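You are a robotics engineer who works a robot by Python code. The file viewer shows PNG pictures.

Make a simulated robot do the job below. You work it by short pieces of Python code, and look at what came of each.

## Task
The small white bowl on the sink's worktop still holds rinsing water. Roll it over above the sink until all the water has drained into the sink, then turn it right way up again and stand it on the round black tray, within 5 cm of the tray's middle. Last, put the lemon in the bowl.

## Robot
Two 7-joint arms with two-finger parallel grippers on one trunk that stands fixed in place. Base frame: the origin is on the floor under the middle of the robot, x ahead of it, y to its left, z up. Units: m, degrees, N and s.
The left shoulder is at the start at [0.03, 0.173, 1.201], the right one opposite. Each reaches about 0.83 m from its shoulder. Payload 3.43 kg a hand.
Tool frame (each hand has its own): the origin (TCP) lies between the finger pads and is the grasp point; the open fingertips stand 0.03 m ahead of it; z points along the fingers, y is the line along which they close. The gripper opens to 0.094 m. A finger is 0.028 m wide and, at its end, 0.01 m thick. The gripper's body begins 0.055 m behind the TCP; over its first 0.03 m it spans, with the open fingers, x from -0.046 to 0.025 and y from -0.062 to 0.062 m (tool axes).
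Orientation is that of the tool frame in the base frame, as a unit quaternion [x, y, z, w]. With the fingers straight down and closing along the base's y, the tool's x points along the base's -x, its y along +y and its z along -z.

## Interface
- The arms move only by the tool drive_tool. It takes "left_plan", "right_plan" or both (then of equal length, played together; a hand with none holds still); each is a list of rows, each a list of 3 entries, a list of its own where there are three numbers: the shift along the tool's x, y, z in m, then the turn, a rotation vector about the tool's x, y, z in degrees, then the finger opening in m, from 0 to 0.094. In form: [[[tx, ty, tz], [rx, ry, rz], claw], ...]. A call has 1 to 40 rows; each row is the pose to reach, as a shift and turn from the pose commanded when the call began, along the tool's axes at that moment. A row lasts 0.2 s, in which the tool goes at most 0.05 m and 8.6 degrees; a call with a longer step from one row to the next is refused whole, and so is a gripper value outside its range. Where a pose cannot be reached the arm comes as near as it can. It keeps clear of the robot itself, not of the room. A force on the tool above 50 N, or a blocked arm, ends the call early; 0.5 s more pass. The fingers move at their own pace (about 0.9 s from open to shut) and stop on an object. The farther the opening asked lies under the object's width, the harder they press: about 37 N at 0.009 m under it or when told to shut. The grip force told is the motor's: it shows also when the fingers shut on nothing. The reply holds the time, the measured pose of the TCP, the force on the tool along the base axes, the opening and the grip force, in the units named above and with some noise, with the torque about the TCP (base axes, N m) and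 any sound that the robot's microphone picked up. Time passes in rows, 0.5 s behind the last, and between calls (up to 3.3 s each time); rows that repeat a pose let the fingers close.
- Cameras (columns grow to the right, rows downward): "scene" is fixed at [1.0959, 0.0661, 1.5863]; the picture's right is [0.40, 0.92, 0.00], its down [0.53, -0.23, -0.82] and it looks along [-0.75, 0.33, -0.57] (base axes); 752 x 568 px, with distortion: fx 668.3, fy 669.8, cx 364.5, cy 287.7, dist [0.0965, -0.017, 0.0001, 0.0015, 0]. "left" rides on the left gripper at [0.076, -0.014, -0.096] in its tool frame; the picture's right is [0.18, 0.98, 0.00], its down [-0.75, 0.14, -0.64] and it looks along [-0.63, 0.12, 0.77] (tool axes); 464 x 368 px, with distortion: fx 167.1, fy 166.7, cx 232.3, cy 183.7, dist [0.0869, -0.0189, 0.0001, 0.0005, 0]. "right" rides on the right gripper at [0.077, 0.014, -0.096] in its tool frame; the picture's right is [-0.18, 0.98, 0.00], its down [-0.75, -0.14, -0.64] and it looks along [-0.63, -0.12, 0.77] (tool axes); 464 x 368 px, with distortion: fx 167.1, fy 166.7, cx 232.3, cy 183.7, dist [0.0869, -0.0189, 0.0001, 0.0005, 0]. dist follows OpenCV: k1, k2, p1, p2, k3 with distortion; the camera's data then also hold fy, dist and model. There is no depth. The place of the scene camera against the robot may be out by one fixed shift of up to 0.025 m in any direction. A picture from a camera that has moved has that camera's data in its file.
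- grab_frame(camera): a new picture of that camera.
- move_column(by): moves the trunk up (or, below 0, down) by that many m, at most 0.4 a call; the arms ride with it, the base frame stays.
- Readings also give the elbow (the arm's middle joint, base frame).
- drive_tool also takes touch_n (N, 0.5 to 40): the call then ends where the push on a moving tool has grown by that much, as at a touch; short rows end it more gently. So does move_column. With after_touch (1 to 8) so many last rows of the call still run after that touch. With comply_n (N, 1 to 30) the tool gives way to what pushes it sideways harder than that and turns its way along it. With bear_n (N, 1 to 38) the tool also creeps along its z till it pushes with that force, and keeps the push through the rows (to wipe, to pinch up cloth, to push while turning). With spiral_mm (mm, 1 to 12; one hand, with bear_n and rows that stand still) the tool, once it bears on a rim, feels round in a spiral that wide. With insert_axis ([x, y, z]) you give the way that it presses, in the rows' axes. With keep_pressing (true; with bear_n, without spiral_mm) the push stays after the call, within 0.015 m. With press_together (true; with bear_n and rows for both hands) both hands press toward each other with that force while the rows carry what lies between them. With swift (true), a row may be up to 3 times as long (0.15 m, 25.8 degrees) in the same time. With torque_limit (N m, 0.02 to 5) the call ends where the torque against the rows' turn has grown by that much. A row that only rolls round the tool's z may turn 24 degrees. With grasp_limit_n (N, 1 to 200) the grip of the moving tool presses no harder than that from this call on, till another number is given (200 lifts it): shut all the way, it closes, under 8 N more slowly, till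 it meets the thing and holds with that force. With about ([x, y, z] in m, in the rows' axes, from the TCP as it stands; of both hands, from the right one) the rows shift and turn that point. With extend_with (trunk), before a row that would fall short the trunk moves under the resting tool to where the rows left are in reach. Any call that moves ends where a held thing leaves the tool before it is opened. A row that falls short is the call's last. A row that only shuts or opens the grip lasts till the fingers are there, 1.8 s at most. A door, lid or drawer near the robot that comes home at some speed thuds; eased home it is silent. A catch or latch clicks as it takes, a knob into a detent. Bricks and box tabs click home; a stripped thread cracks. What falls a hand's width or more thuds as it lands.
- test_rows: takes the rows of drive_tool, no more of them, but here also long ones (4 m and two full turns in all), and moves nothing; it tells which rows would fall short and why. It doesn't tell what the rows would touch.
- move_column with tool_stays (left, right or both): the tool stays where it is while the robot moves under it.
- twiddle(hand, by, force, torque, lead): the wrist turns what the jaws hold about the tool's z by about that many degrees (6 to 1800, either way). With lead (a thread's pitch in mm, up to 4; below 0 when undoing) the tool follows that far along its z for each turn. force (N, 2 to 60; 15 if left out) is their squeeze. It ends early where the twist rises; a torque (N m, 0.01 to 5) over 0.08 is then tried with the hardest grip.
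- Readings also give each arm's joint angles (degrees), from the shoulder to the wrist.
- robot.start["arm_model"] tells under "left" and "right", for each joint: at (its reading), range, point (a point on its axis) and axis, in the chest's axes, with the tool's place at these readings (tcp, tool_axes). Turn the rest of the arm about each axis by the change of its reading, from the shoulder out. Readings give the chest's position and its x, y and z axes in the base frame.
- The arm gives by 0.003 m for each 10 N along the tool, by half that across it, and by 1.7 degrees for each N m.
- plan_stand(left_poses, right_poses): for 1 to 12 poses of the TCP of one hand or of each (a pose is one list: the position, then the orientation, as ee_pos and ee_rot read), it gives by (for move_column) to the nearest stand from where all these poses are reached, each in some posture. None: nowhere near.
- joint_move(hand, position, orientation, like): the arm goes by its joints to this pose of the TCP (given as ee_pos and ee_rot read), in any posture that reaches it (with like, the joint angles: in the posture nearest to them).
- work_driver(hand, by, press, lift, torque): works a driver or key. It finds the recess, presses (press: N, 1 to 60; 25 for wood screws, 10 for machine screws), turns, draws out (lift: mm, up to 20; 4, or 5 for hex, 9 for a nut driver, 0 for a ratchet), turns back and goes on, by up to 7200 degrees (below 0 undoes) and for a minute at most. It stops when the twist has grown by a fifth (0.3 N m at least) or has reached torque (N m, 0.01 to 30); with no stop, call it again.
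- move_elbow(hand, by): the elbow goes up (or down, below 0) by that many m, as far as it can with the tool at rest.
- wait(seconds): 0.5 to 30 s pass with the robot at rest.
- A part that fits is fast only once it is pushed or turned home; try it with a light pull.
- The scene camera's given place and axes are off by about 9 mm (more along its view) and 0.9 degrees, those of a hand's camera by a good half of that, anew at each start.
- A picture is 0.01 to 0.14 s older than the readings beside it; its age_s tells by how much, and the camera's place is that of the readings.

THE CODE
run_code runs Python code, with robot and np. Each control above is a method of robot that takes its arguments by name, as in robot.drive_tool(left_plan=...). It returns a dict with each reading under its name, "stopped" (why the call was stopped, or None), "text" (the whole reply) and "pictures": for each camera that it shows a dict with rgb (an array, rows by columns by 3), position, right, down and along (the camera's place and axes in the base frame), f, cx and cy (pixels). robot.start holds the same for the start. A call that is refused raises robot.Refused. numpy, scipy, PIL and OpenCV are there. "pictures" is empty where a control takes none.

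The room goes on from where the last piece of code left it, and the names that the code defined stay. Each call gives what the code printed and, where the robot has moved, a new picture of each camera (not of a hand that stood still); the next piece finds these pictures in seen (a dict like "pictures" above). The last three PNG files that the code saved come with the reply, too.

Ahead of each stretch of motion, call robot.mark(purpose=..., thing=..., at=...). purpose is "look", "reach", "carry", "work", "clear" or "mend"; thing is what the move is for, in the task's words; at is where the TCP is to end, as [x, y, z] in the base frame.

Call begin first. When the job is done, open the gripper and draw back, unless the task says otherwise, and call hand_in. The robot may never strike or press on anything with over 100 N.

Request:
begin()

```text
The code runs in /workdir/runs/start0.
clock: 0.0
left_ee_pos: [0.3689, 0.49, 1.264]
left_ee_rot: [0.0, 1.0, 0.0, 0.002]
left_ft_force: [0.5, 0.3, 0.7]
left_torque: [0.01, 0.02, 0.01]
left_grip_width: 0.0937
left_grip_force: 0.0
left_joint angles: [27.2, 11.7, -5.0, 75.4, -16.0, 82.2, -31.4]
left_elbow: [0.1163, 0.3269, 1.4727]
right_ee_pos: [0.4267, 0.0496, 1.2123]
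right_ee_rot: [0.0, 1.0, -0.001, -0.001]
right_ft_force: [-0.3, -0.5, -0.2]
right_torque: [0.0, 0.0, -0.03]
right_grip_width: 0.0941
right_grip_force: 0.0
right_joint angles: [-40.9, 34.9, -7.8, 85.4, -12.7, 71.9, 39.3]
right_elbow: [0.1916, -0.1271, 1.4771]
trunk travel left (down, up): [-0.318, 0.092]
chest position: [0.0006, 0.0006, 1.2023]
chest axes: [[1.0, 0.0, 0.0], [0.0, 1.0, 0.0], [0.0, 0.0, 1.0]]
at 0 s; pictures: scene, right, left
```

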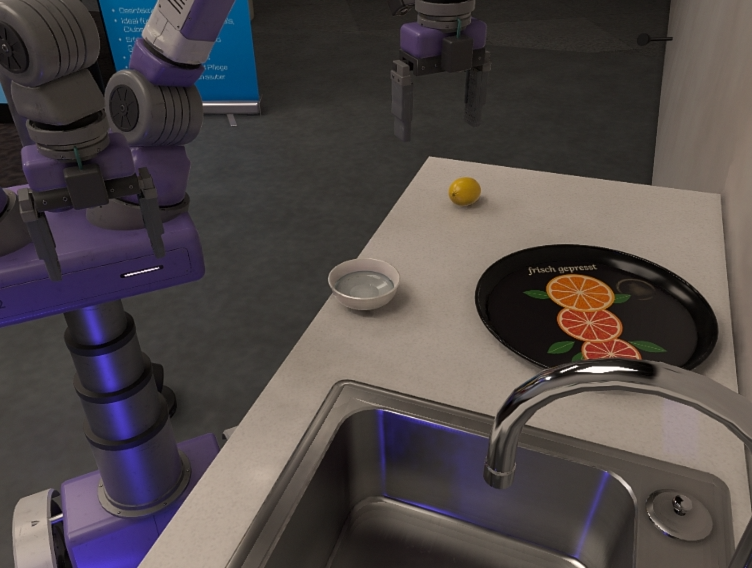

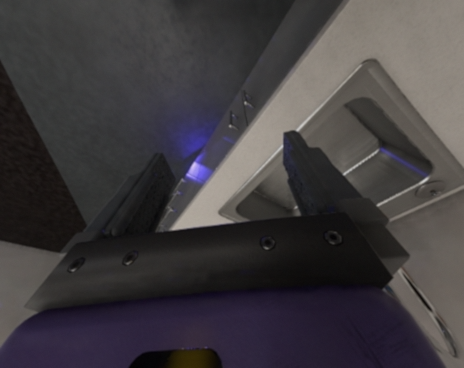

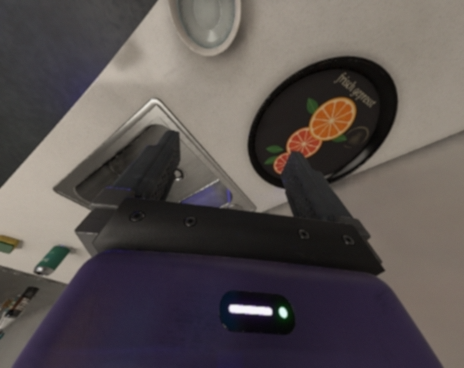

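```python
import cv2, json
from PIL import Image
S=robot.start
print(S.keys())
for k,v in S['pictures'].items():
    print(k,{a:(b if a!='rgb' else b.shape) for a,b in v.items()})
print(json.dumps(S['arm_model'],default=lambda o: o.tolist()))
P0=S['pictures']
Image.fromarray(P0['scene']['rgb']).resize((1504,1136),Image.LANCZOS).save('s0.png')
Image.fromarray(P0['left']['rgb']).resize((1392,1104),Image.LANCZOS).save('l0.png')
Image.fromarray(P0['right']['rgb']).resize((1392,1104),Image.LANCZOS).save('r0.png')
```

```text
dict_keys(['stopped', 'text', 'clock', 'left_ee_pos', 'left_ee_rot', 'left_ft_force', 'left_torque', 'left_grip_width', 'left_grip_force', 'left_joint angles', 'left_elbow', 'right_ee_pos', 'right_ee_rot', 'right_ft_force', 'right_torque', 'right_grip_width', 'right_grip_force', 'right_joint angles', 'right_elbow', 'trunk travel left (down, up)', 'chest position', 'chest axes', 'pictures', 'arm_model'])
scene {'position': array([1.0959, 0.0661, 1.5863]), 'right': array([0.3969, 0.9178, 0.    ]), 'down': array([ 0.5264, -0.2276, -0.8192]), 'along': array([-0.7519,  0.3252, -0.5735]), 'f': 668.3, 'cx': 364.5, 'cy': 287.7, 'fy': 669.8, 'dist': array([ 0.0965, -0.017 ,  0.0001,  0.0015,  0.    ]), 'model': 'radial', 'age_s': 0.046, 'rgb': (568, 752, 3)}
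right {'position': array([0.3503, 0.0655, 1.3084]), 'right': array([ 1.848e-01,  9.828e-01, -7.000e-04]), 'down': array([ 0.7537, -0.1413,  0.6419]), 'along': array([ 0.6307, -0.1192, -0.7668]), 'f': 167.1, 'cx': 232.3, 'cy': 183.7, 'fy': 166.7, 'dist': array([ 0.0869, -0.0189,  0.0001,  0.0005,  0.    ]), 'model': 'radial', 'age_s': 0.027, 'rgb': (368, 464, 3)}
left {'position': array([0.2913, 0.4756, 1.3618]), 'right': array([-1.816e-01,  9.834e-01, -9.000e-04]), 'down': array([0.7524, 0.1394, 0.6438]), 'along': array([ 0.6333,  0.1162, -0.7651]), 'f': 167.1, 'cx': 232.3, 'cy': 183.7, 'fy': 166.7, 'dist': array([ 0.0869, -0.0189,  0.0001,  0.0005,  0.    ]), 'model': 'radial', 'age_s': 0.029, 'rgb': (368, 464, 3)}
{"left": {"at": [27.23, 11.66, -5.03, 75.36, -15.99, 82.24, -31.45], "range": [[-129.0, 129.0], [-84.0, 118.0], [-147.0, 147.0], [2.0, 147.0], [-164.0, 164.0], [-115.0, 115.0], [-172.0, 172.0]], "point": [[0.03, 0.1192, -0.1485], [0.03, 0.1734, 0.0], [0.0474, 0.2143, 0.0859], [0.1173, 0.3247, 0.2733], [0.1966, 0.3847, 0.2945], [0.3678, 0.4892, 0.2677], [0.368, 0.4893, 0.1977]], "axis": [[0.0, 0.3429, 0.9394], [-0.4576, 0.8353, -0.3049], [-0.1797, -0.4227, -0.8883], [-0.5322, 0.8012, -0.2736], [-0.8459, -0.5166, 0.1323], [-0.5213, 0.8534, -0.0007], [-0.0026, -0.0008, 1.0]], "slides": [false, false, false, false, false, false, false], "tcp": [0.3683, 0.4894, 0.0627], "tool_axes": [[-1.0, 0.0005, -0.0026], [0.0005, 1.0, 0.0008], [0.0026, 0.0008, -1.0]]}, "right": {"at": [-40.9, 34.91, -7.75, 85.37, -12.72, 71.85, 39.33], "range": [[-129.0, 129.0], [-84.0, 118.0], [-147.0, 147.0], [2.0, 147.0], [-164.0, 164.0], [-115.0, 115.0], [-172.0, 172.0]], "point": [[0.03, -0.1192, -0.1485], [0.03, -0.1734, 0.0], [0.0718, -0.1666, 0.0869], [0.1944, -0.1294, 0.2761], [0.2777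, -0.0712, 0.2794], [0.4264, 0.0507, 0.2164], [0.4265, 0.0507, 0.1464]], "axis": [[0.0, 0.3429, -0.9394], [-0.6548, 0.71, 0.2592], [0.4326, 0.0709, 0.8988], [-0.5652, 0.798, 0.2091], [0.7351, 0.6022, -0.3114], [-0.6338, 0.7735, -0.0001], [0.0001, 0.0, -1.0]], "slides": [false, false, false, false, false, false, false], "tcp": [0.4265, 0.0507, 0.0114], "tool_axes": [[-1.0, 0.0001, -0.0001], [0.0001, 1.0, 0.0], [0.0001, 0.0, -1.0]]}}
at 0 s; pictures: s0.png, l0.png, r0.png
```

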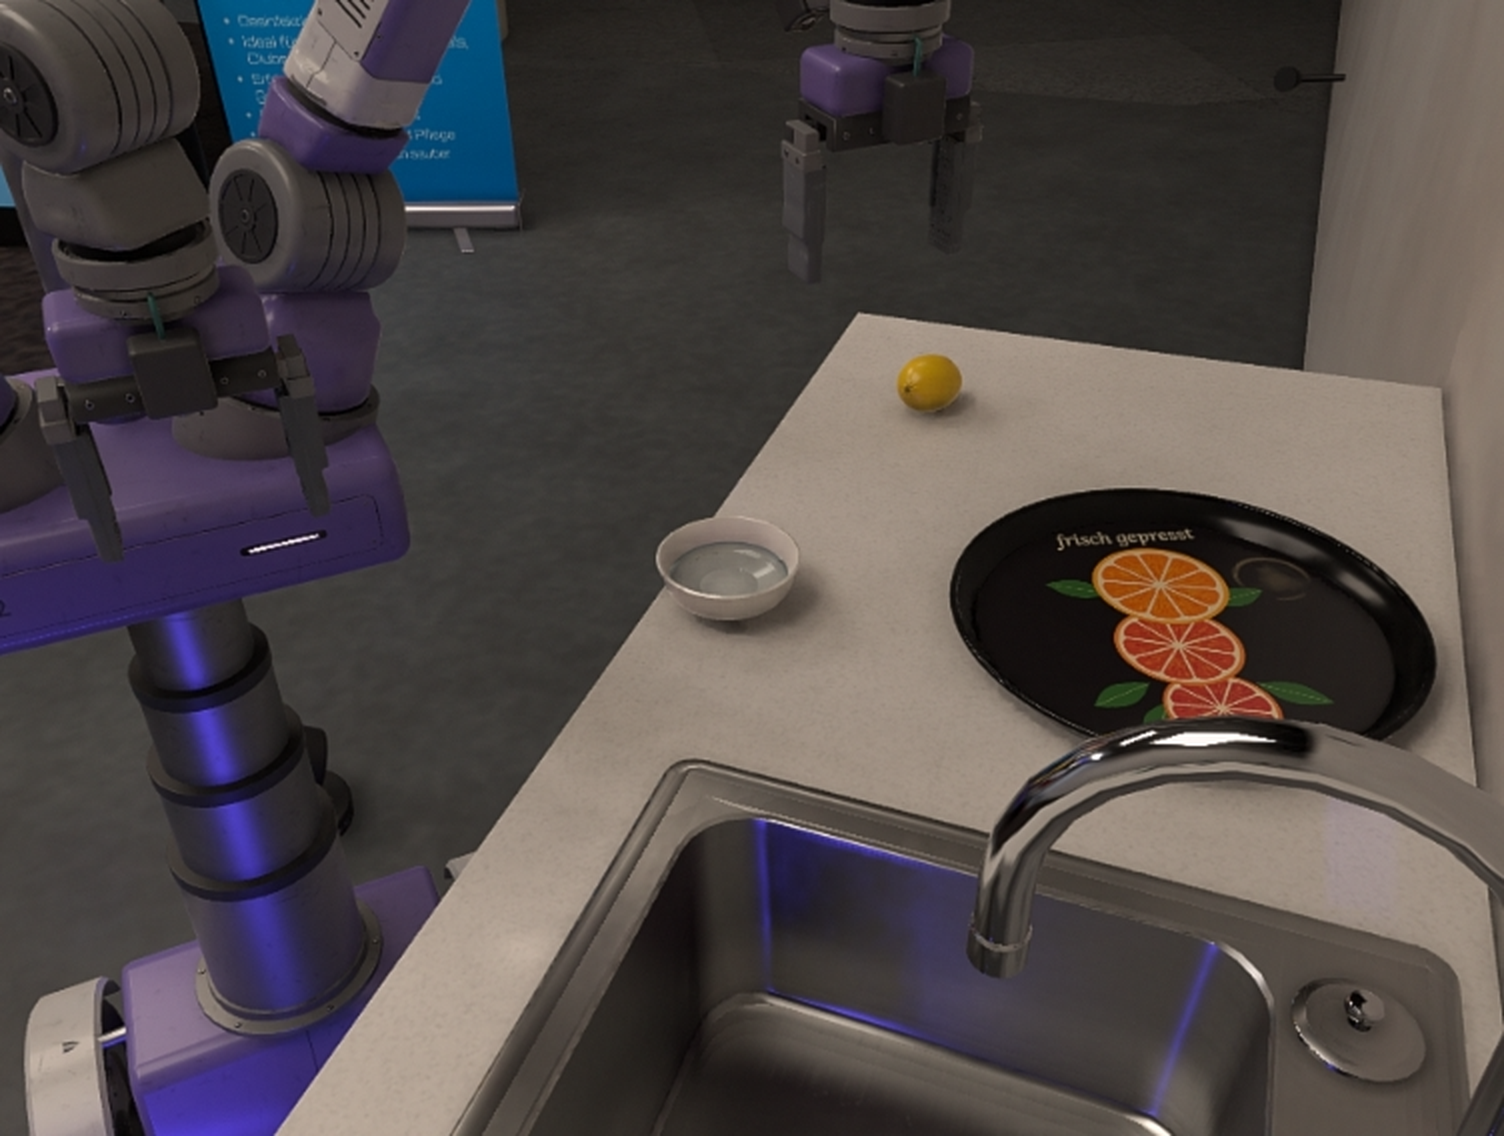

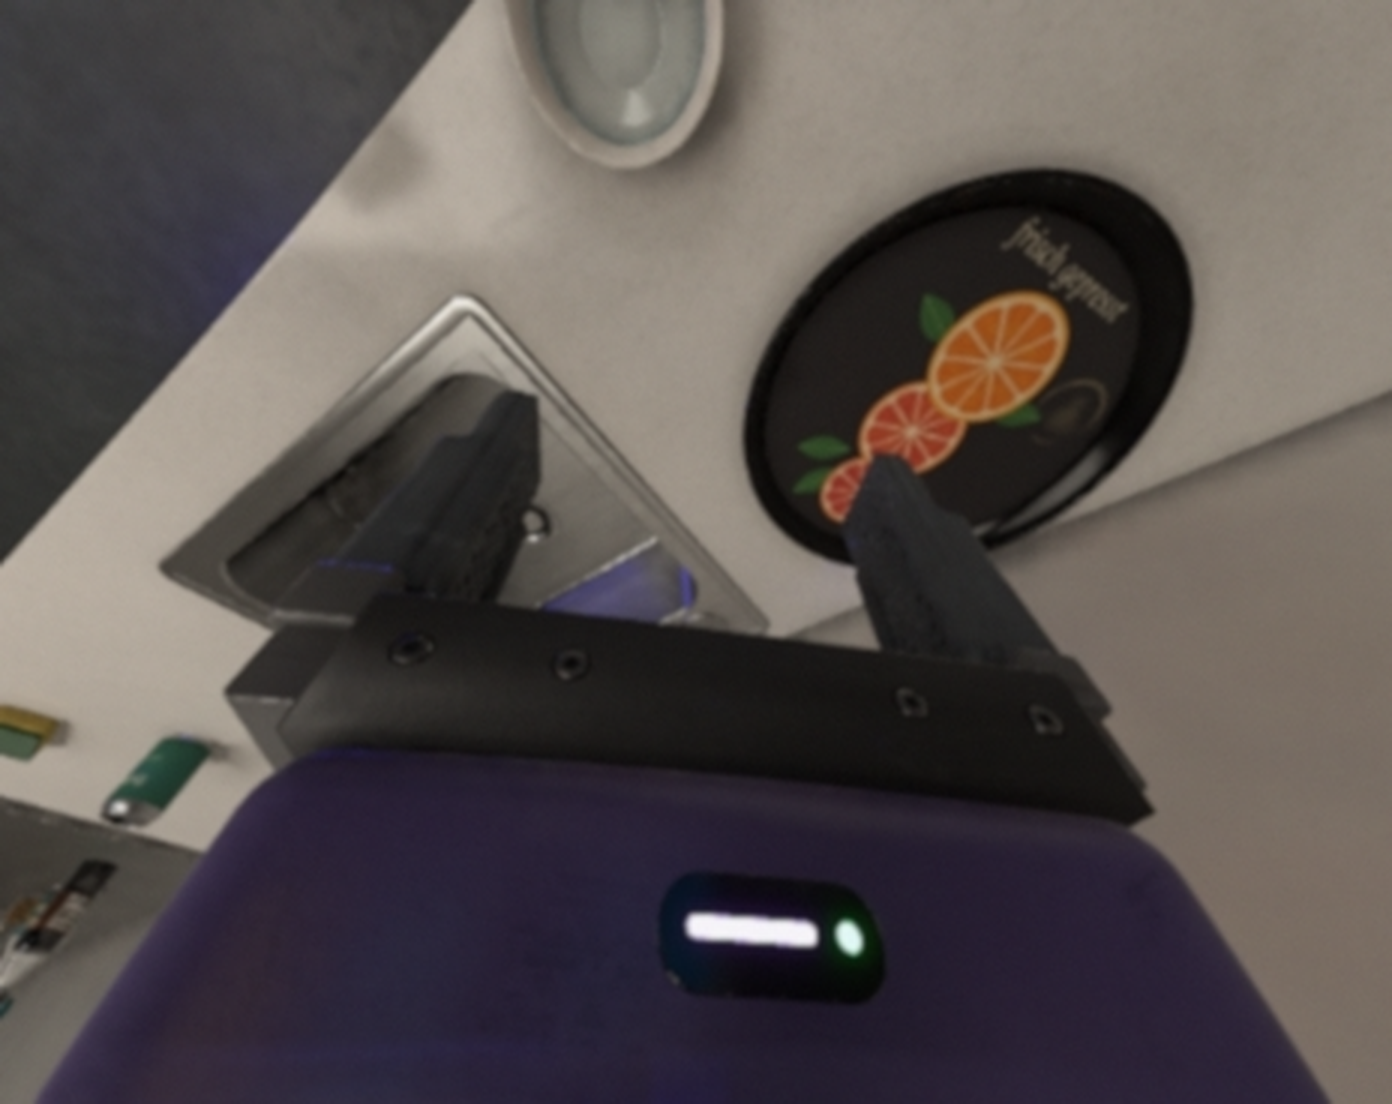

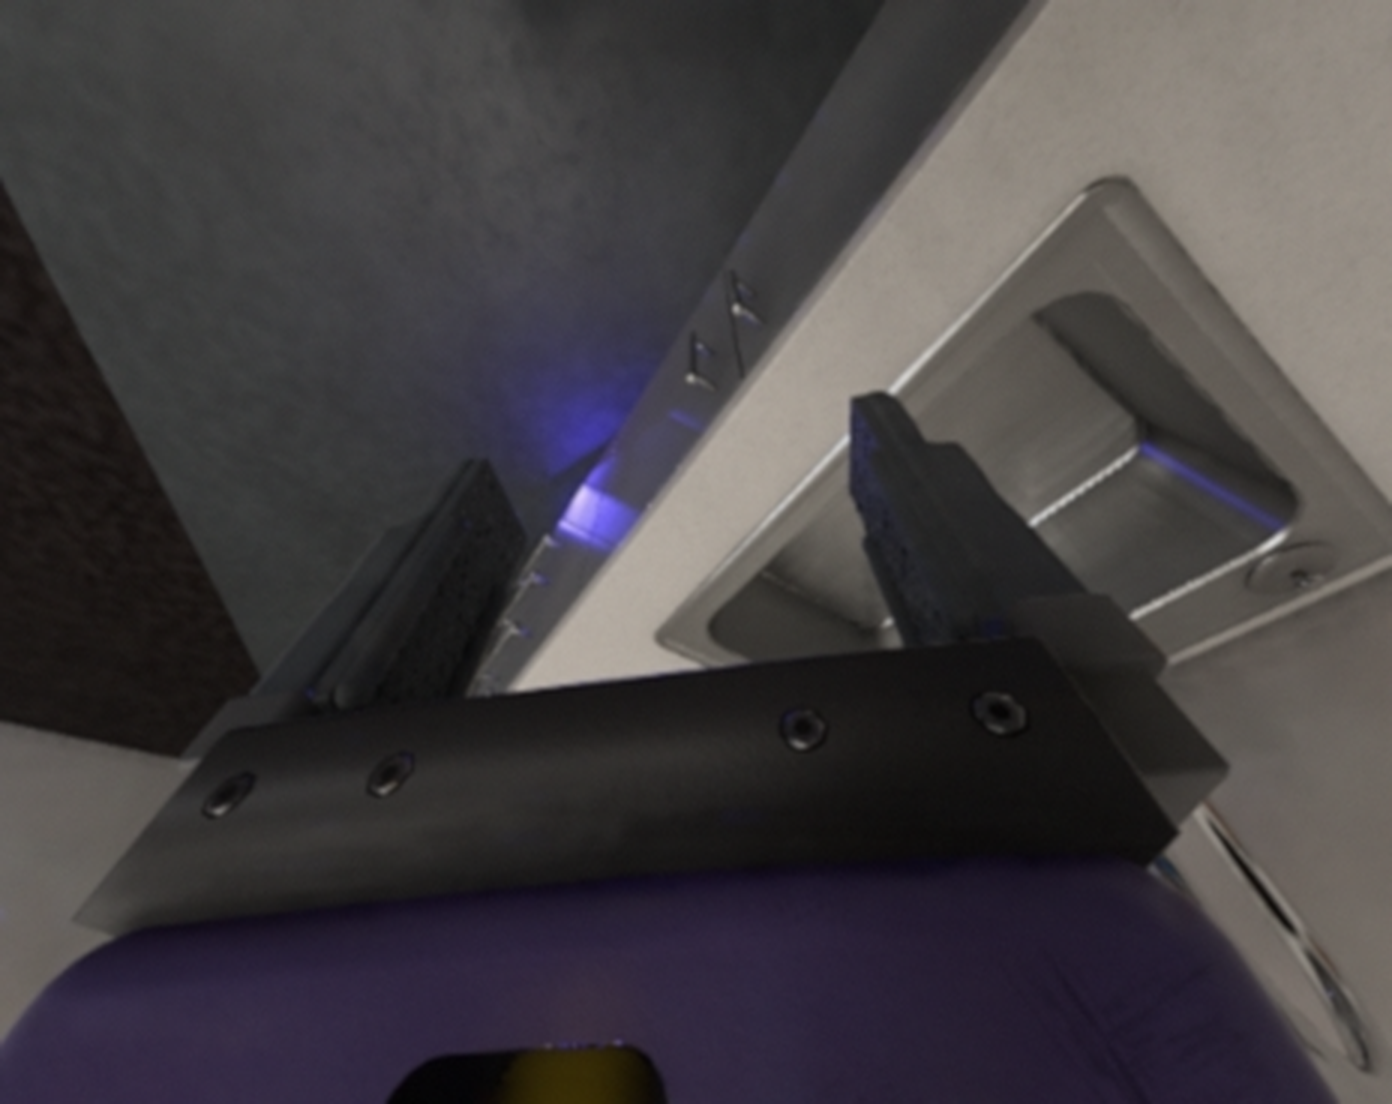

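```python
from scipy.spatial.transform import Rotation as Rot
from scipy.optimize import least_squares
np.set_printoptions(precision=4,suppress=True,linewidth=160)
def Kof(c): return np.array([[c['f'],0,c['cx']],[0,c['fy'],c['cy']],[0,0,1.]])
def Rof(c): return np.array([c['right'],c['down'],c['along']]).T
def ray(c,u,v):
    p=cv2.undistortPointsIter(np.array([[[u,v]]],float),Kof(c),np.array(c['dist'],float),None,None,(3,100,1e-9))[0,0]
    d=Rof(c)@np.array([p[0],p[1],1.]); return np.array(c['position']),d/np.linalg.norm(d)
def proj(c,X):
    X=np.atleast_2d(np.array(X,float)); Y=(X-c['position'])@Rof(c)
    p,_=cv2.projectPoints(Y,np.zeros(3),np.zeros(3),Kof(c),np.array(c['dist'],float)); return p[:,0]
def onz(c,u,v,z):
    o,d=ray(c,u,v); return o+d*(z-o[2])/d[2]
def tri(obs):
    A=np.zeros((3,3));b=np.zeros(3);rs=[]
    for c,u,v in obs:
        o,d=ray(c,u,v);M=np.eye(3)-np.outer(d,d);A+=M;b+=M@o;rs.append((o,M))
    X=np.linalg.solve(A,b); return X,[round(float(np.linalg.norm(M@(X-o))),4) for o,M in rs]
def crop(c,box,k,name,gain=1.0,pts=None):
    im=c['rgb'] if isinstance(c,dict) else c
    x0,y0,x1,y1=box
    a=np.clip(im[y0:y1,x0:x1].astype(float)*gain,0,255).astype(np.uint8)
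    a=cv2.resize(a,None,fx=k,fy=k,interpolation=cv2.INTER_CUBIC)
    if pts is not None:
        for p in pts:
            cv2.circle(a,(int(round((p[0]-x0+.5)*k-.5)),int(round((p[1]-y0+.5)*k-.5))),1,(255,0,0),-1)
    Image.fromarray(a).save(name)
sc,lc,rc=P0['scene'],P0['left'],P0['right']
f2=lambda u,v:((u+.5)/2-.5,(v+.5)/2-.5)
f3=lambda u,v:((u+.5)/3-.5,(v+.5)/3-.5)
print('orange',tri([(sc,*f2(1160,586)),(lc,*f3(995,361))]))
print('grape',tri([(sc,*f2(1179,647)),(lc,*f3(912,431))]))
print('corner',tri([(sc,*f2(683,762)),(lc,*f3(462,294)),(rc,*f3(1118,177))]))
print('corner lr',tri([(lc,*f3(462,294)),(rc,*f3(1118,177))]))
print('corner2 lr',tri([(lc,*f3(161,568)),(rc,*f3(655,635))]))
print('plug',tri([(sc,*f2(1361,1005)),(rc,*f3(1308,579))]))
print('tips', proj(sc,[[0.3689,0.49-0.052,1.264-0.03],[0.3689,0.49+0.052,1.264-0.03],[0.4267,0.0496-0.052,1.2123-0.03],[0.4267,0.0496+0.052,1.2123-0.03]])*2)
crop(sc,(310,240,420,330),10,'b.png')
crop(lc,(150,0,260,80),10,'bl.png')
crop(sc,(430,160,500,220),14,'lem.png')
```

```text
orange (array([0.4008, 0.7485, 0.9361]), [0.0061, 0.0061])
grape (array([0.4705, 0.7125, 0.934 ]), [0.0058, 0.0058])
corner (array([0.4294, 0.3124, 0.9202]), [0.0072, 0.0006, 0.0074])
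corner lr (array([0.432 , 0.3094, 0.9114]), [0.0007, 0.0007])
corner2 lr (array([ 0.8282, -0.0806,  0.8829]), [0.0011, 0.0011])
plug (array([0.7898, 0.5702, 0.9463]), [0.014, 0.014])
tips [[810.5883 298.828 ]
 [950.1698 272.9532]
 [101.9968 564.479 ]
 [308.3987 522.2212]]
at 0 s; pictures: b.png, bl.png, lem.png
```

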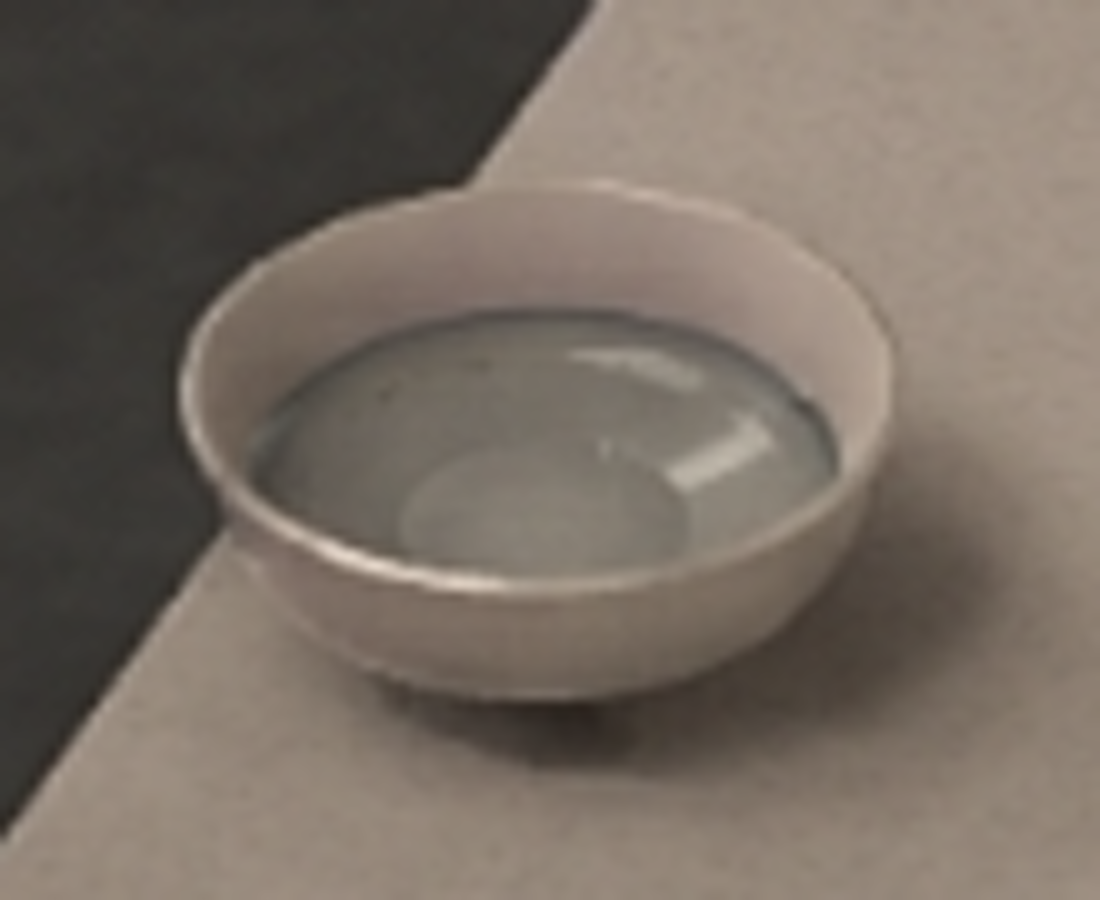

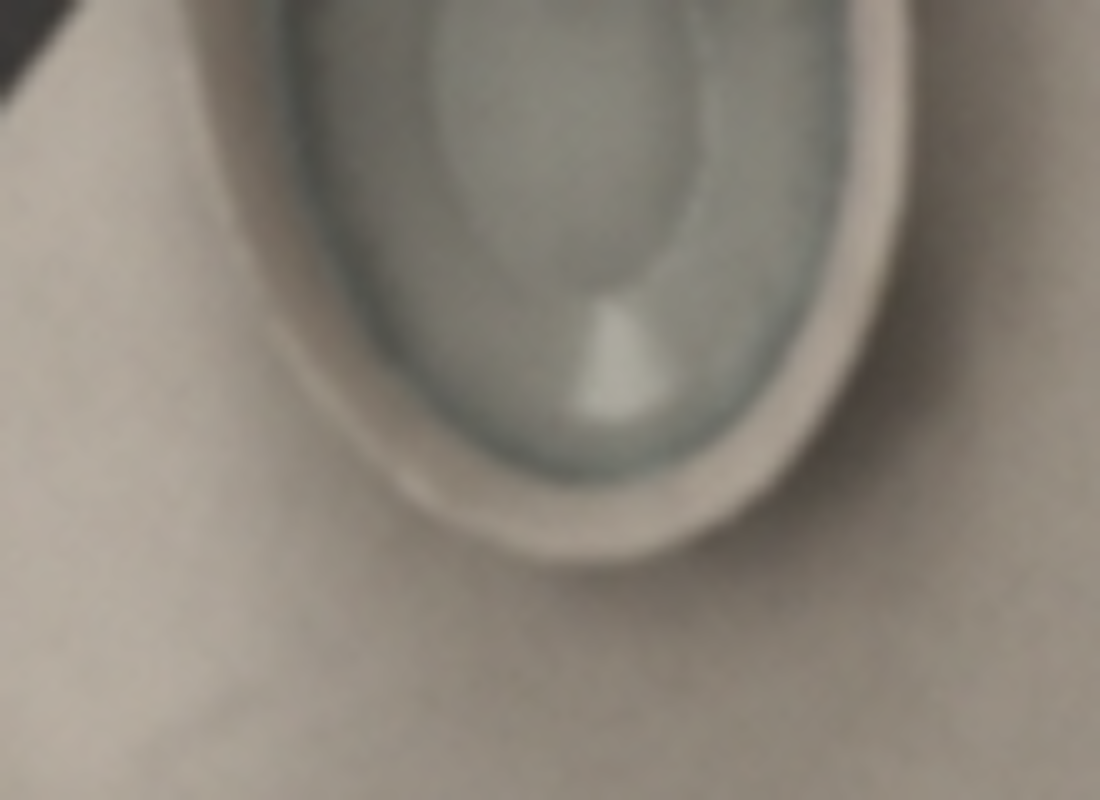

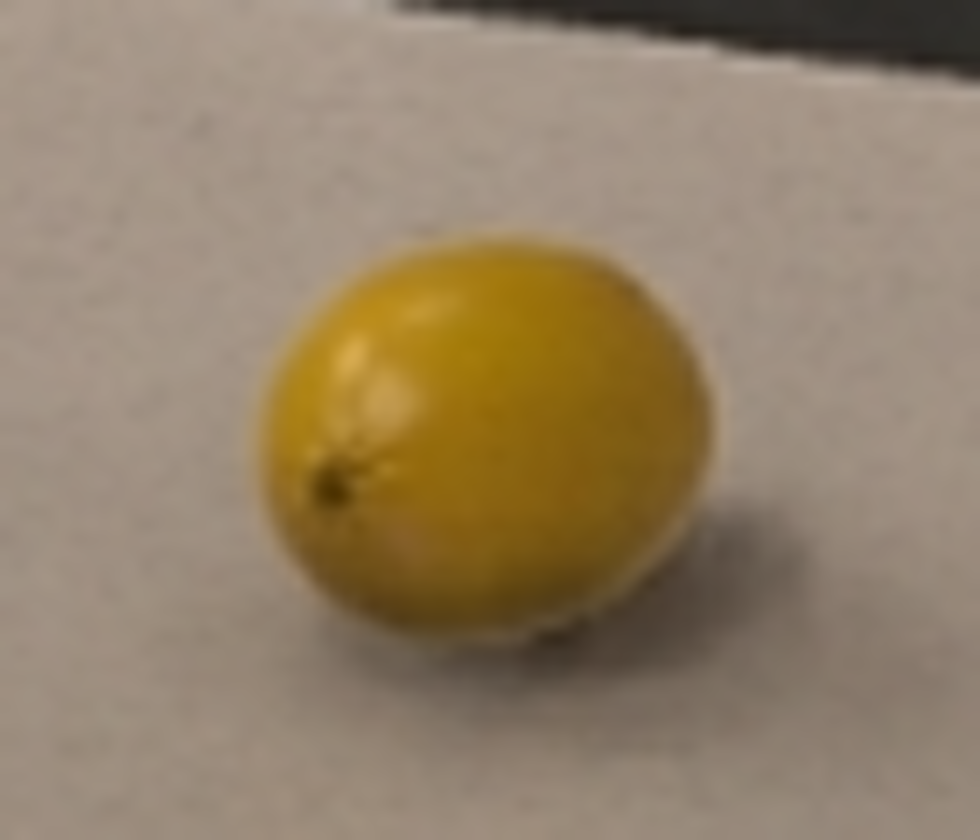

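```python
def avg(cam,n=6):
    fs=[robot.grab_frame(camera=cam) for _ in range(n)]
    ps=[f['pictures'][cam] for f in fs]
    c=dict(ps[-1]); c['rgb']=np.mean([p['rgb'].astype(float) for p in ps],0).round().astype(np.uint8)
    c['position']=np.mean([p['position'] for p in ps],0)
    return c
r=robot.grab_frame(camera='scene'); print(r['text'], r.keys())
crop(sc,(380,40,500,150),9,'a.png',2.0)
crop(sc,(10,160,180,290),7,'b.png',2.0)
crop(lc,(130,110,330,250),6,'c.png',1.8)
```

```text
taken dict_keys(['stopped', 'text', 'taken', 'pictures'])
at 0 s; pictures: a.png, b.png, c.png
```

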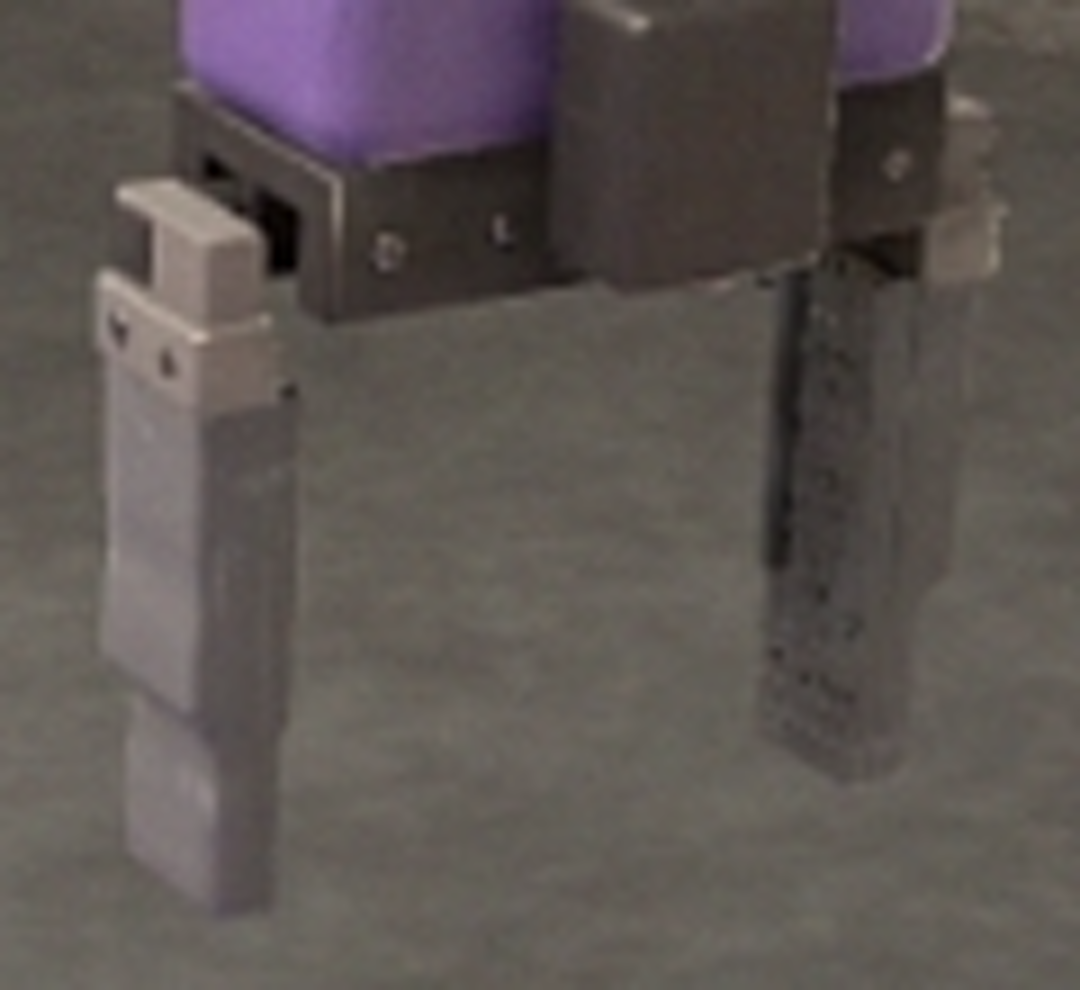

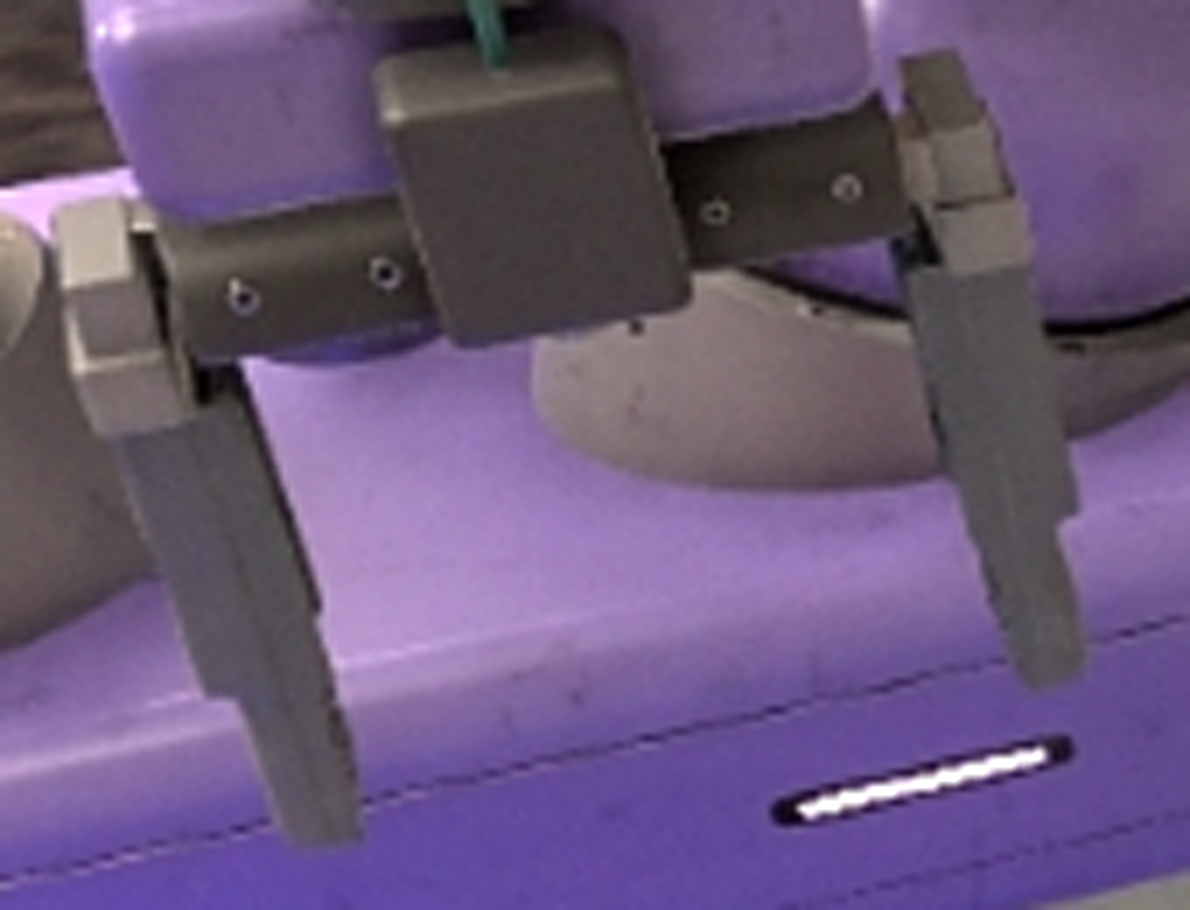

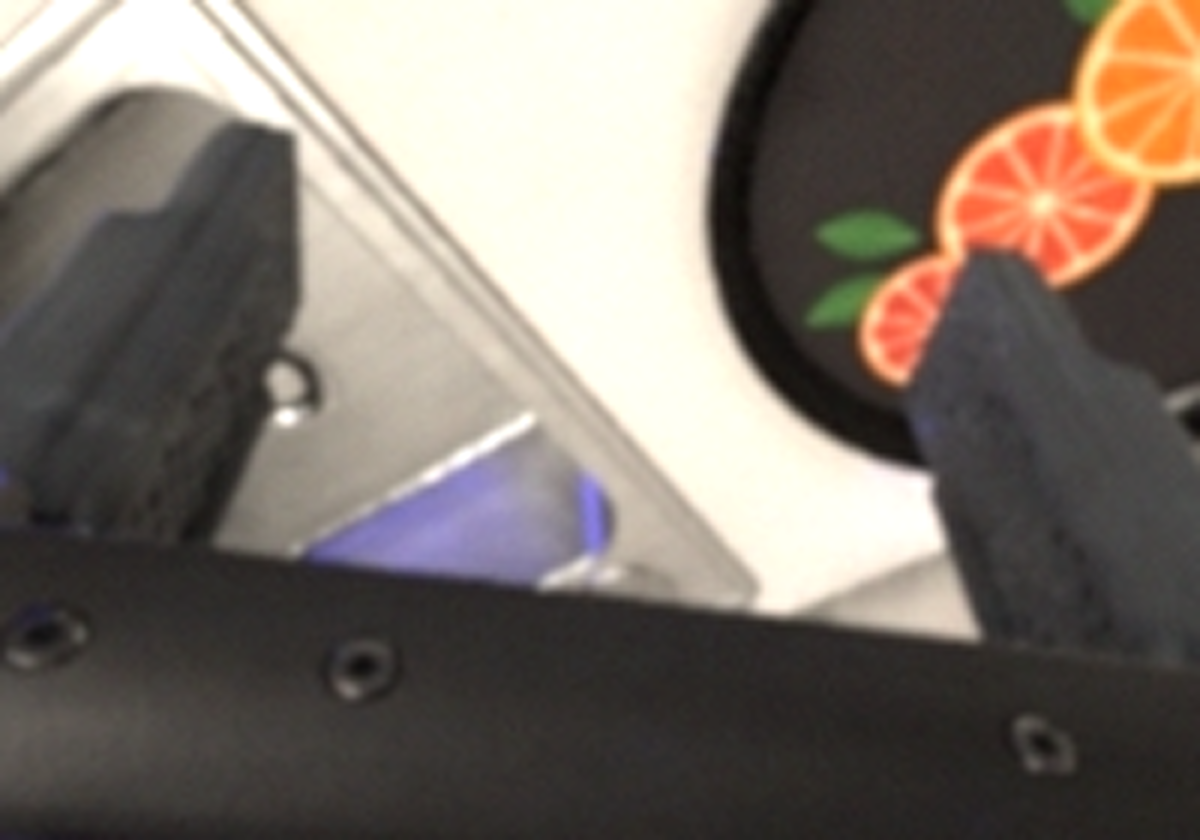

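```python
sc=avg('scene');lc=avg('left');rc=avg('right')
print(lc['position'],lc['along'],rc['position'])
crop(sc,(465,235,725,385),5,'a.png',1.5)
crop(lc,(240,50,405,195),7,'b.png',1.5)
crop(sc,(220,350,752,568),3,'c.png',1.5)
```

```text
[0.2913 0.4756 1.3618] [ 0.6333  0.1162 -0.7651] [0.3503 0.0655 1.3084]
at 0 s; pictures: a.png, b.png, c.png
```

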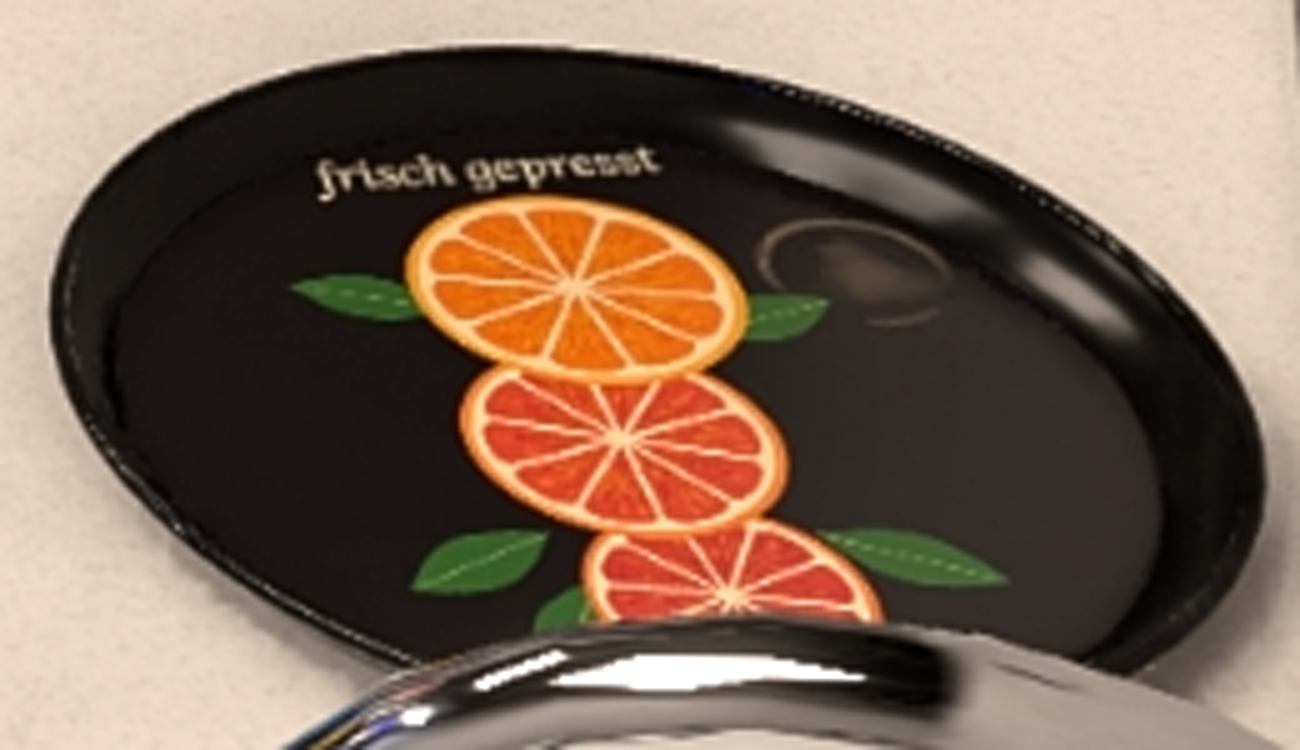

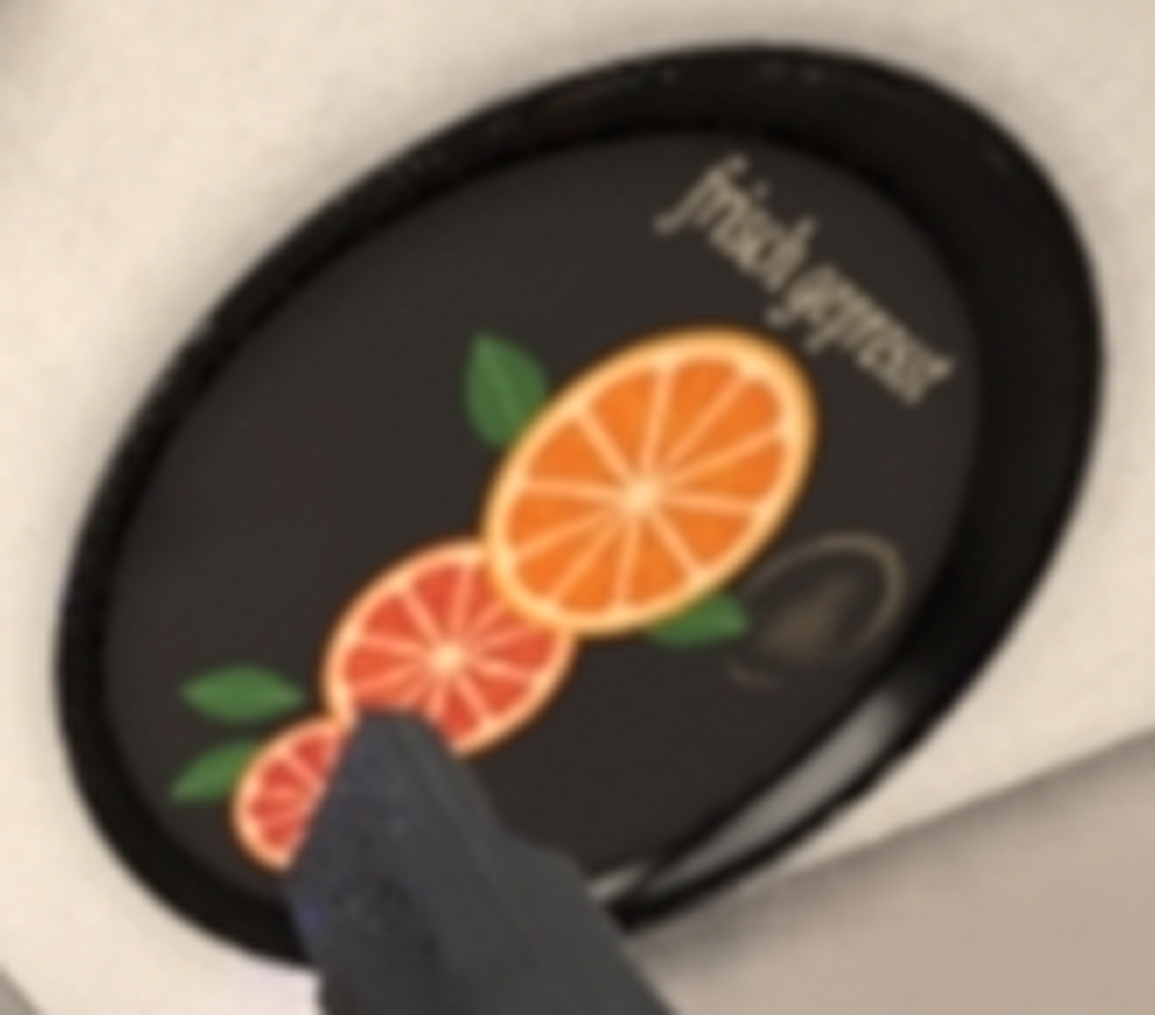

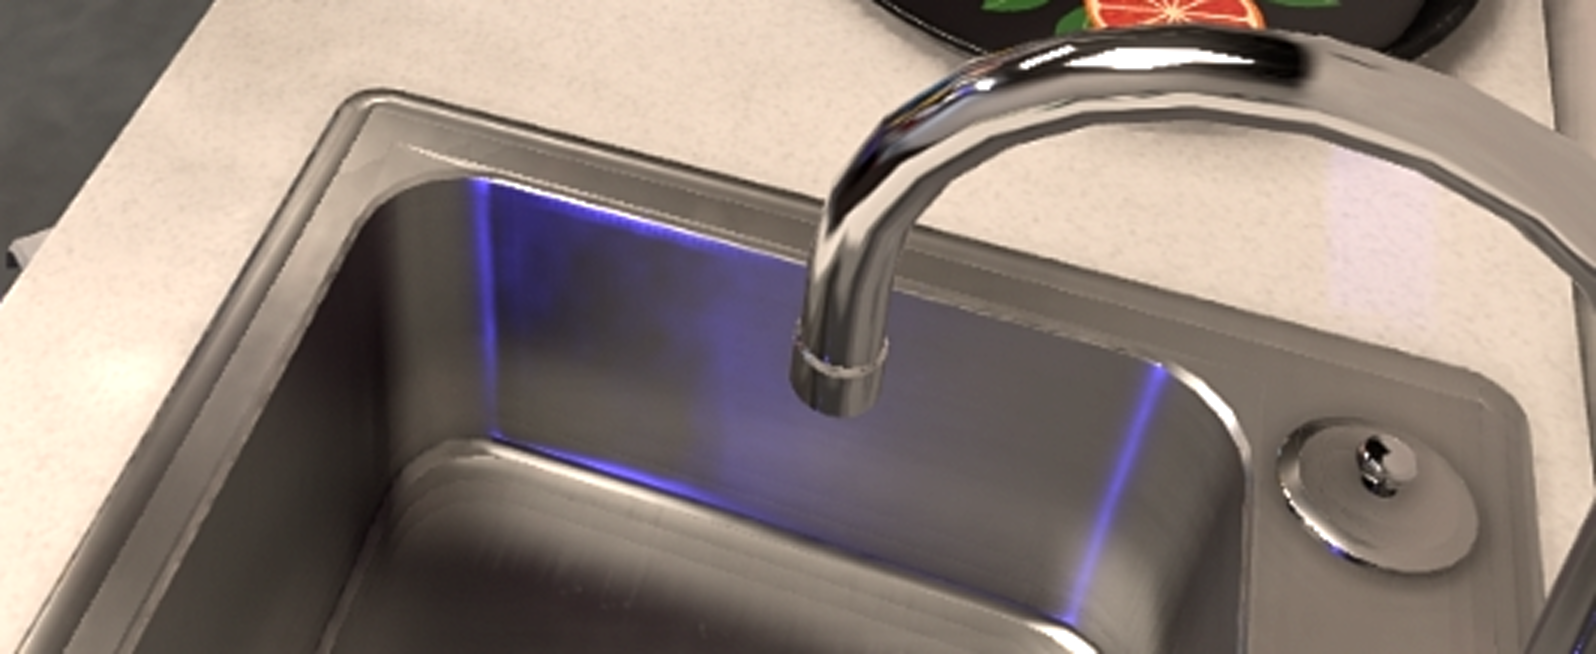

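```python
def cp(x0,y0,k): return lambda u,v:(x0+(u+.5)/k-.5,y0+(v+.5)/k-.5)
def corr(c,p,frame=None):
    # p: shift (camera axes), rotvec (camera axes)
    d=dict(c);R=Rof(c);d['position']=np.array(c['position'])+R@p[:3];R2=R@Rot.from_rotvec(p[3:]).as_matrix()
    d['right'],d['down'],d['along']=R2.T;return d
def T(pos,q,p): return np.array(pos)+Rot.from_quat(q).apply(p)
LP=(S['left_ee_pos'],S['left_ee_rot']);RP=(S['right_ee_pos'],S['right_ee_rot'])
a=cp(380,40,9);b=cp(10,160,7);c_=cp(130,110,6)
# (cam, hand, sx(+1 camera side), sy, outer, uv)
tips=[(0,LP,1,-1,1,a(127,852)),(0,LP,-1,-1,1,a(218,915)),(0,LP,-1,-1,0,a(272,908)),(0,LP,1,1,0,a(760,730)),(0,LP,-1,1,0,a(845,783)),(0,LP,-1,1,1,a(898,772)),
(0,RP,-1,-1,1,b(290,848)),(0,RP,-1,-1,0,b(360,838)),(0,RP,-1,1,0,b(1025,690)),(0,RP,-1,1,1,b(1087,677)),
(1,LP,1,-1,0,c_(293,133)),(1,LP,1,-1,1,c_(232,122)),(1,LP,-1,-1,0,c_(300,305)),(1,LP,1,1,0,c_(968,248)),(1,LP,1,1,1,c_(1022,252)),(1,LP,-1,1,0,c_(908,395)),
(2,RP,1,-1,0,f3(487,459)),(2,RP,1,-1,1,f3(466,461)),(2,RP,-1,-1,0,f3(527,537)),(2,RP,1,1,0,f3(852,398)),(2,RP,1,1,1,f3(886,392)),(2,RP,-1,1,0,f3(850,486))]
ts=cp(465,235,5);tl=cp(240,50,7);sk=cp(220,350,3);bs=cp(310,240,10);bl=cp(150,0,10)
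pairs=[(ts(574,286),tl(641,496)),(ts(621,437),tl(447,657)),(ts(290,289),tl(481,331)),(ts(832,300),tl(751,622)),(ts(411,590),tl(179,692)),(ts(548,533),tl(305,695)),(ts(319,197),tl(660,228))]
tray=[(0,ts(*p)) for p in [(51,315),(100,178),(250,78),(500,43),(800,87),(1050,186),(1200,315),(1267,485),(1220,615),(100,462),(250,592),(380,659)]]+[(1,tl(*p)) for p in [(54,660),(100,468),(250,266),(500,101),(760,40),(950,88),(1060,200),(1104,370),(1050,572),(900,765),(700,903),(120,850),(250,952)]]
bowl=[(0,bs(*p)) for p in [(180,385),(215,300),(320,228),(460,186),(600,178),(750,210),(850,285),(893,380)]]+[(1,bl(*p)) for p in [(913,50),(900,240),(830,410),(720,520),(590,565),(470,535),(370,462),(275,335),(215,170),(185,20)]]
water=[(0,bs(*p)) for p in [(246,470),(290,390),(400,329),(540,307),(680,323),(790,385),(840,460)]]+[(1,bl(*p)) for p in [(848,50),(835,230),(780,370),(690,460),(590,487),(480,455),(380,360),(300,210),(265,30)]]
front=[(0,f2(858,313)),(0,bs(598,0)),(0,bs(472,183)),(0,bs(215,537)),(0,bs(0,845)),(0,sk(213,0)),(0,sk(0,303)),(0,f2(276,1135)),(1,f3(474,0)),(1,f3(0,564)),(1,f3(260,268)),(2,f3(1047,0)),(2,f3(510,688)),(2,f3(760,368))]
back=[(0,f2(1441,388)),(0,f2(1475,780)),(1,tl(1154,733)),(1,tl(800,872)),(1,c_(790,614))]
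end=[(0,f2(858,313)),(0,f2(1441,388)),(0,f2(1150,350))]
sinkL=[(0,sk(420,92)),(0,sk(800,196)),(0,sk(1100,272)),(0,sk(1450,361)),(1,c_(238,0)),(1,c_(745,562)),(2,f3(1140,190)),(2,f3(1391,503))]
sinkF=[(0,sk(335,112)),(0,sk(0,632)),(1,f3(440,306)),(1,f3(170,557)),(2,f3(1085,188)),(2,f3(890,387)),(2,f3(662,624))]
def unpack(x):
    cams=[corr(sc,x[0:6]),corr(lc,x[6:12]),corr(rc,x[12:18])]
    return cams
def pixres(c,uv,z,fn):
    # signed distance in pixels of uv from the curve fn(X)=0 on the plane z
    g=lambda u,v:fn(onz(c,u,v,z))
    g0=g(*uv);return g0/np.hypot(g(uv[0]+.5,uv[1])-g0,g(uv[0],uv[1]+.5)-g0)*.5
def res(x,verbose=False):
    cams=unpack(x);r={}
    w,th,zt,ang,of,ob,oe,oL,oF=x[18:27];tr=x[27:31];bw=x[31:35];wz,wr=x[35:37];tz=x[37]
    r['prior']=list(x[0:3]/[.012,.012,.015])+list(x[3:6]/.012)+list(x[6:9]/.004)+list(x[9:12]/.007)+list(x[12:15]/.004)+list(x[15:18]/.007)+[(tz-.03)/.001]
    r['tips']=[]
    for ci,H,sx,sy,o,uv in tips:
        r['tips']+=list((proj(cams[ci],T(*H,[sx*w,sy*(.047+o*th),tz]))[0]-uv)/0.8)
    r['pairs']=[]
    for p,q in pairs: r['pairs']+=list((proj(cams[1],onz(cams[0],*p,zt+.004))[0]-q)/.5)
    e1=np.array([np.cos(ang),np.sin(ang),0]);e2=np.array([-e1[1],e1[0],0])
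    r['tray']=[pixres(cams[i],uv,tr[2],lambda X:np.hypot(*(X[:2]-tr[:2]))-tr[3])/.6 for i,uv in tray]
    r['bowl']=[pixres(cams[i],uv,bw[2],lambda X:np.hypot(*(X[:2]-bw[:2]))-bw[3])/.6 for i,uv in bowl]
    r['water']=[pixres(cams[i],uv,wz,lambda X:np.hypot(*(X[:2]-bw[:2]))-wr)/.6 for i,uv in water]
    for n,L,e,o,dz in [('front',front,e2,of,0),('back',back,e2,ob,0),('end',end,e1,oe,0),('sL',sinkL,e1,oL,.002),('sF',sinkF,e2,oF,.002)]:
        r[n]=[pixres(cams[i],uv,zt+dz,lambda X:X@e-o)/.9 for i,uv in L]
    if verbose:
        for k in r: print(k,np.round(r[k],1))
    return np.concatenate(list(r.values()))
x0=np.r_[np.zeros(18),.012,.008,.92,-.78,.45,1.05,-.6,.08,.52,.45,.72,.95,.17,.28,.43,.97,.055,.95,.045,.03]
sol=least_squares(res,x0,x_scale=.01,loss='soft_l1');X=sol.x;res(X,True)
sd=np.sqrt(np.diag(np.linalg.inv(sol.jac.T@sol.jac)))
print(X[:18].reshape(3,6));print(X[18:27],sd[18:27]);print('tray',X[27:31],sd[27:31]);print('bowl',X[31:38],sd[31:38])
```

```text
prior [-0.   0.7 -0.7 -0.8  0.   1.7 -0.4  1.  -0.3  0.7 -0.1  0.4  0.8  0.   2.  -0.2  2.  -0.3 -0. ]
tips [ 1.5 -0.8  0.3 -0.4  0.5 -1.  -1.6 -1.  -0.5  0.1 -0.6  0.1  1.3  0.6  0.4 -0.2 -2.7  0.3 -3.4  0.3  1.8  0.4 -0.1 -0.   1.3 -0.3 -0.8 -0.2  0.3  0.9 -2.2
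 -0.5  1.3 -0.3 -3.5  1.   1.3 -0.5 -0.9 -0.2  0.8 -0.6 -1.1  0.8]
pairs [ 0.5 -0.3  1.2 -0.4 -2.1  3.  -0.6  1.8  1.1 -0.9  0.6  1.  -0.5 -2.3]
tray [-1.2  0.2  2.5  1.2  0.1  1.9  0.5 -0.8  1.3  1.4  0.4  0.1 -0.5  0.5  0.  -0.7  0.4 -0.2 -1.3 -0.2  0.2 -0.6 -1.3 -3.1 -1.8]
bowl [ 0.1  0.2 -0.4 -0.   0.6  0.8 -1.1 -1.2  0.3  1.2  0.6 -0.4  0.4  0.3  0.3  0.2 -1.4 -1.5]
water [-0.   0.1  0.  -0.1  0.2 -0.6  0.2 -0.1 -0.2 -0.1 -0.3 -0.2  0.2  0.1  0.4  0.3]
front [ 0.6  0.2  0.5 -0.1  0.2 -0.5  0.   0.8 -0.1  0.1 -0.1 -0.2 -1.4 -1.5]
back [-0.3 -0.1  0.9  0.4  0.2]
end [ 0.6 -0.  -0.6]
sL [-0.9  1.2  0.3 -1.1  0.4 -0.6  0.7 -0.6]
sF [ 0.5 -8.2 -0.1  2.   0.6  0.   0.1]
[[-0.0005  0.0082 -0.0102 -0.0102  0.0005  0.0201]
 [-0.0015  0.004  -0.0012  0.005  -0.0008  0.0027]
 [ 0.0031  0.0002  0.0079 -0.0015  0.014  -0.0018]]
[ 0.0133  0.0089  0.9056 -0.7839  0.4281  1.0509 -0.6991  0.0808  0.5192] [0.0003 0.0004 0.0017 0.0032 0.0013 0.0018 0.0053 0.0023 0.0014]
tray [0.4619 0.7313 0.93   0.1813] [0.0017 0.0017 0.0019 0.0006]
bowl [0.2676 0.4229 0.9524 0.0599 0.9326 0.05   0.03  ] [0.0014 0.001  0.0019 0.0005 0.0019 0.0004 0.001 ]
at 0 s; pictures: none, as the robot has not moved
```

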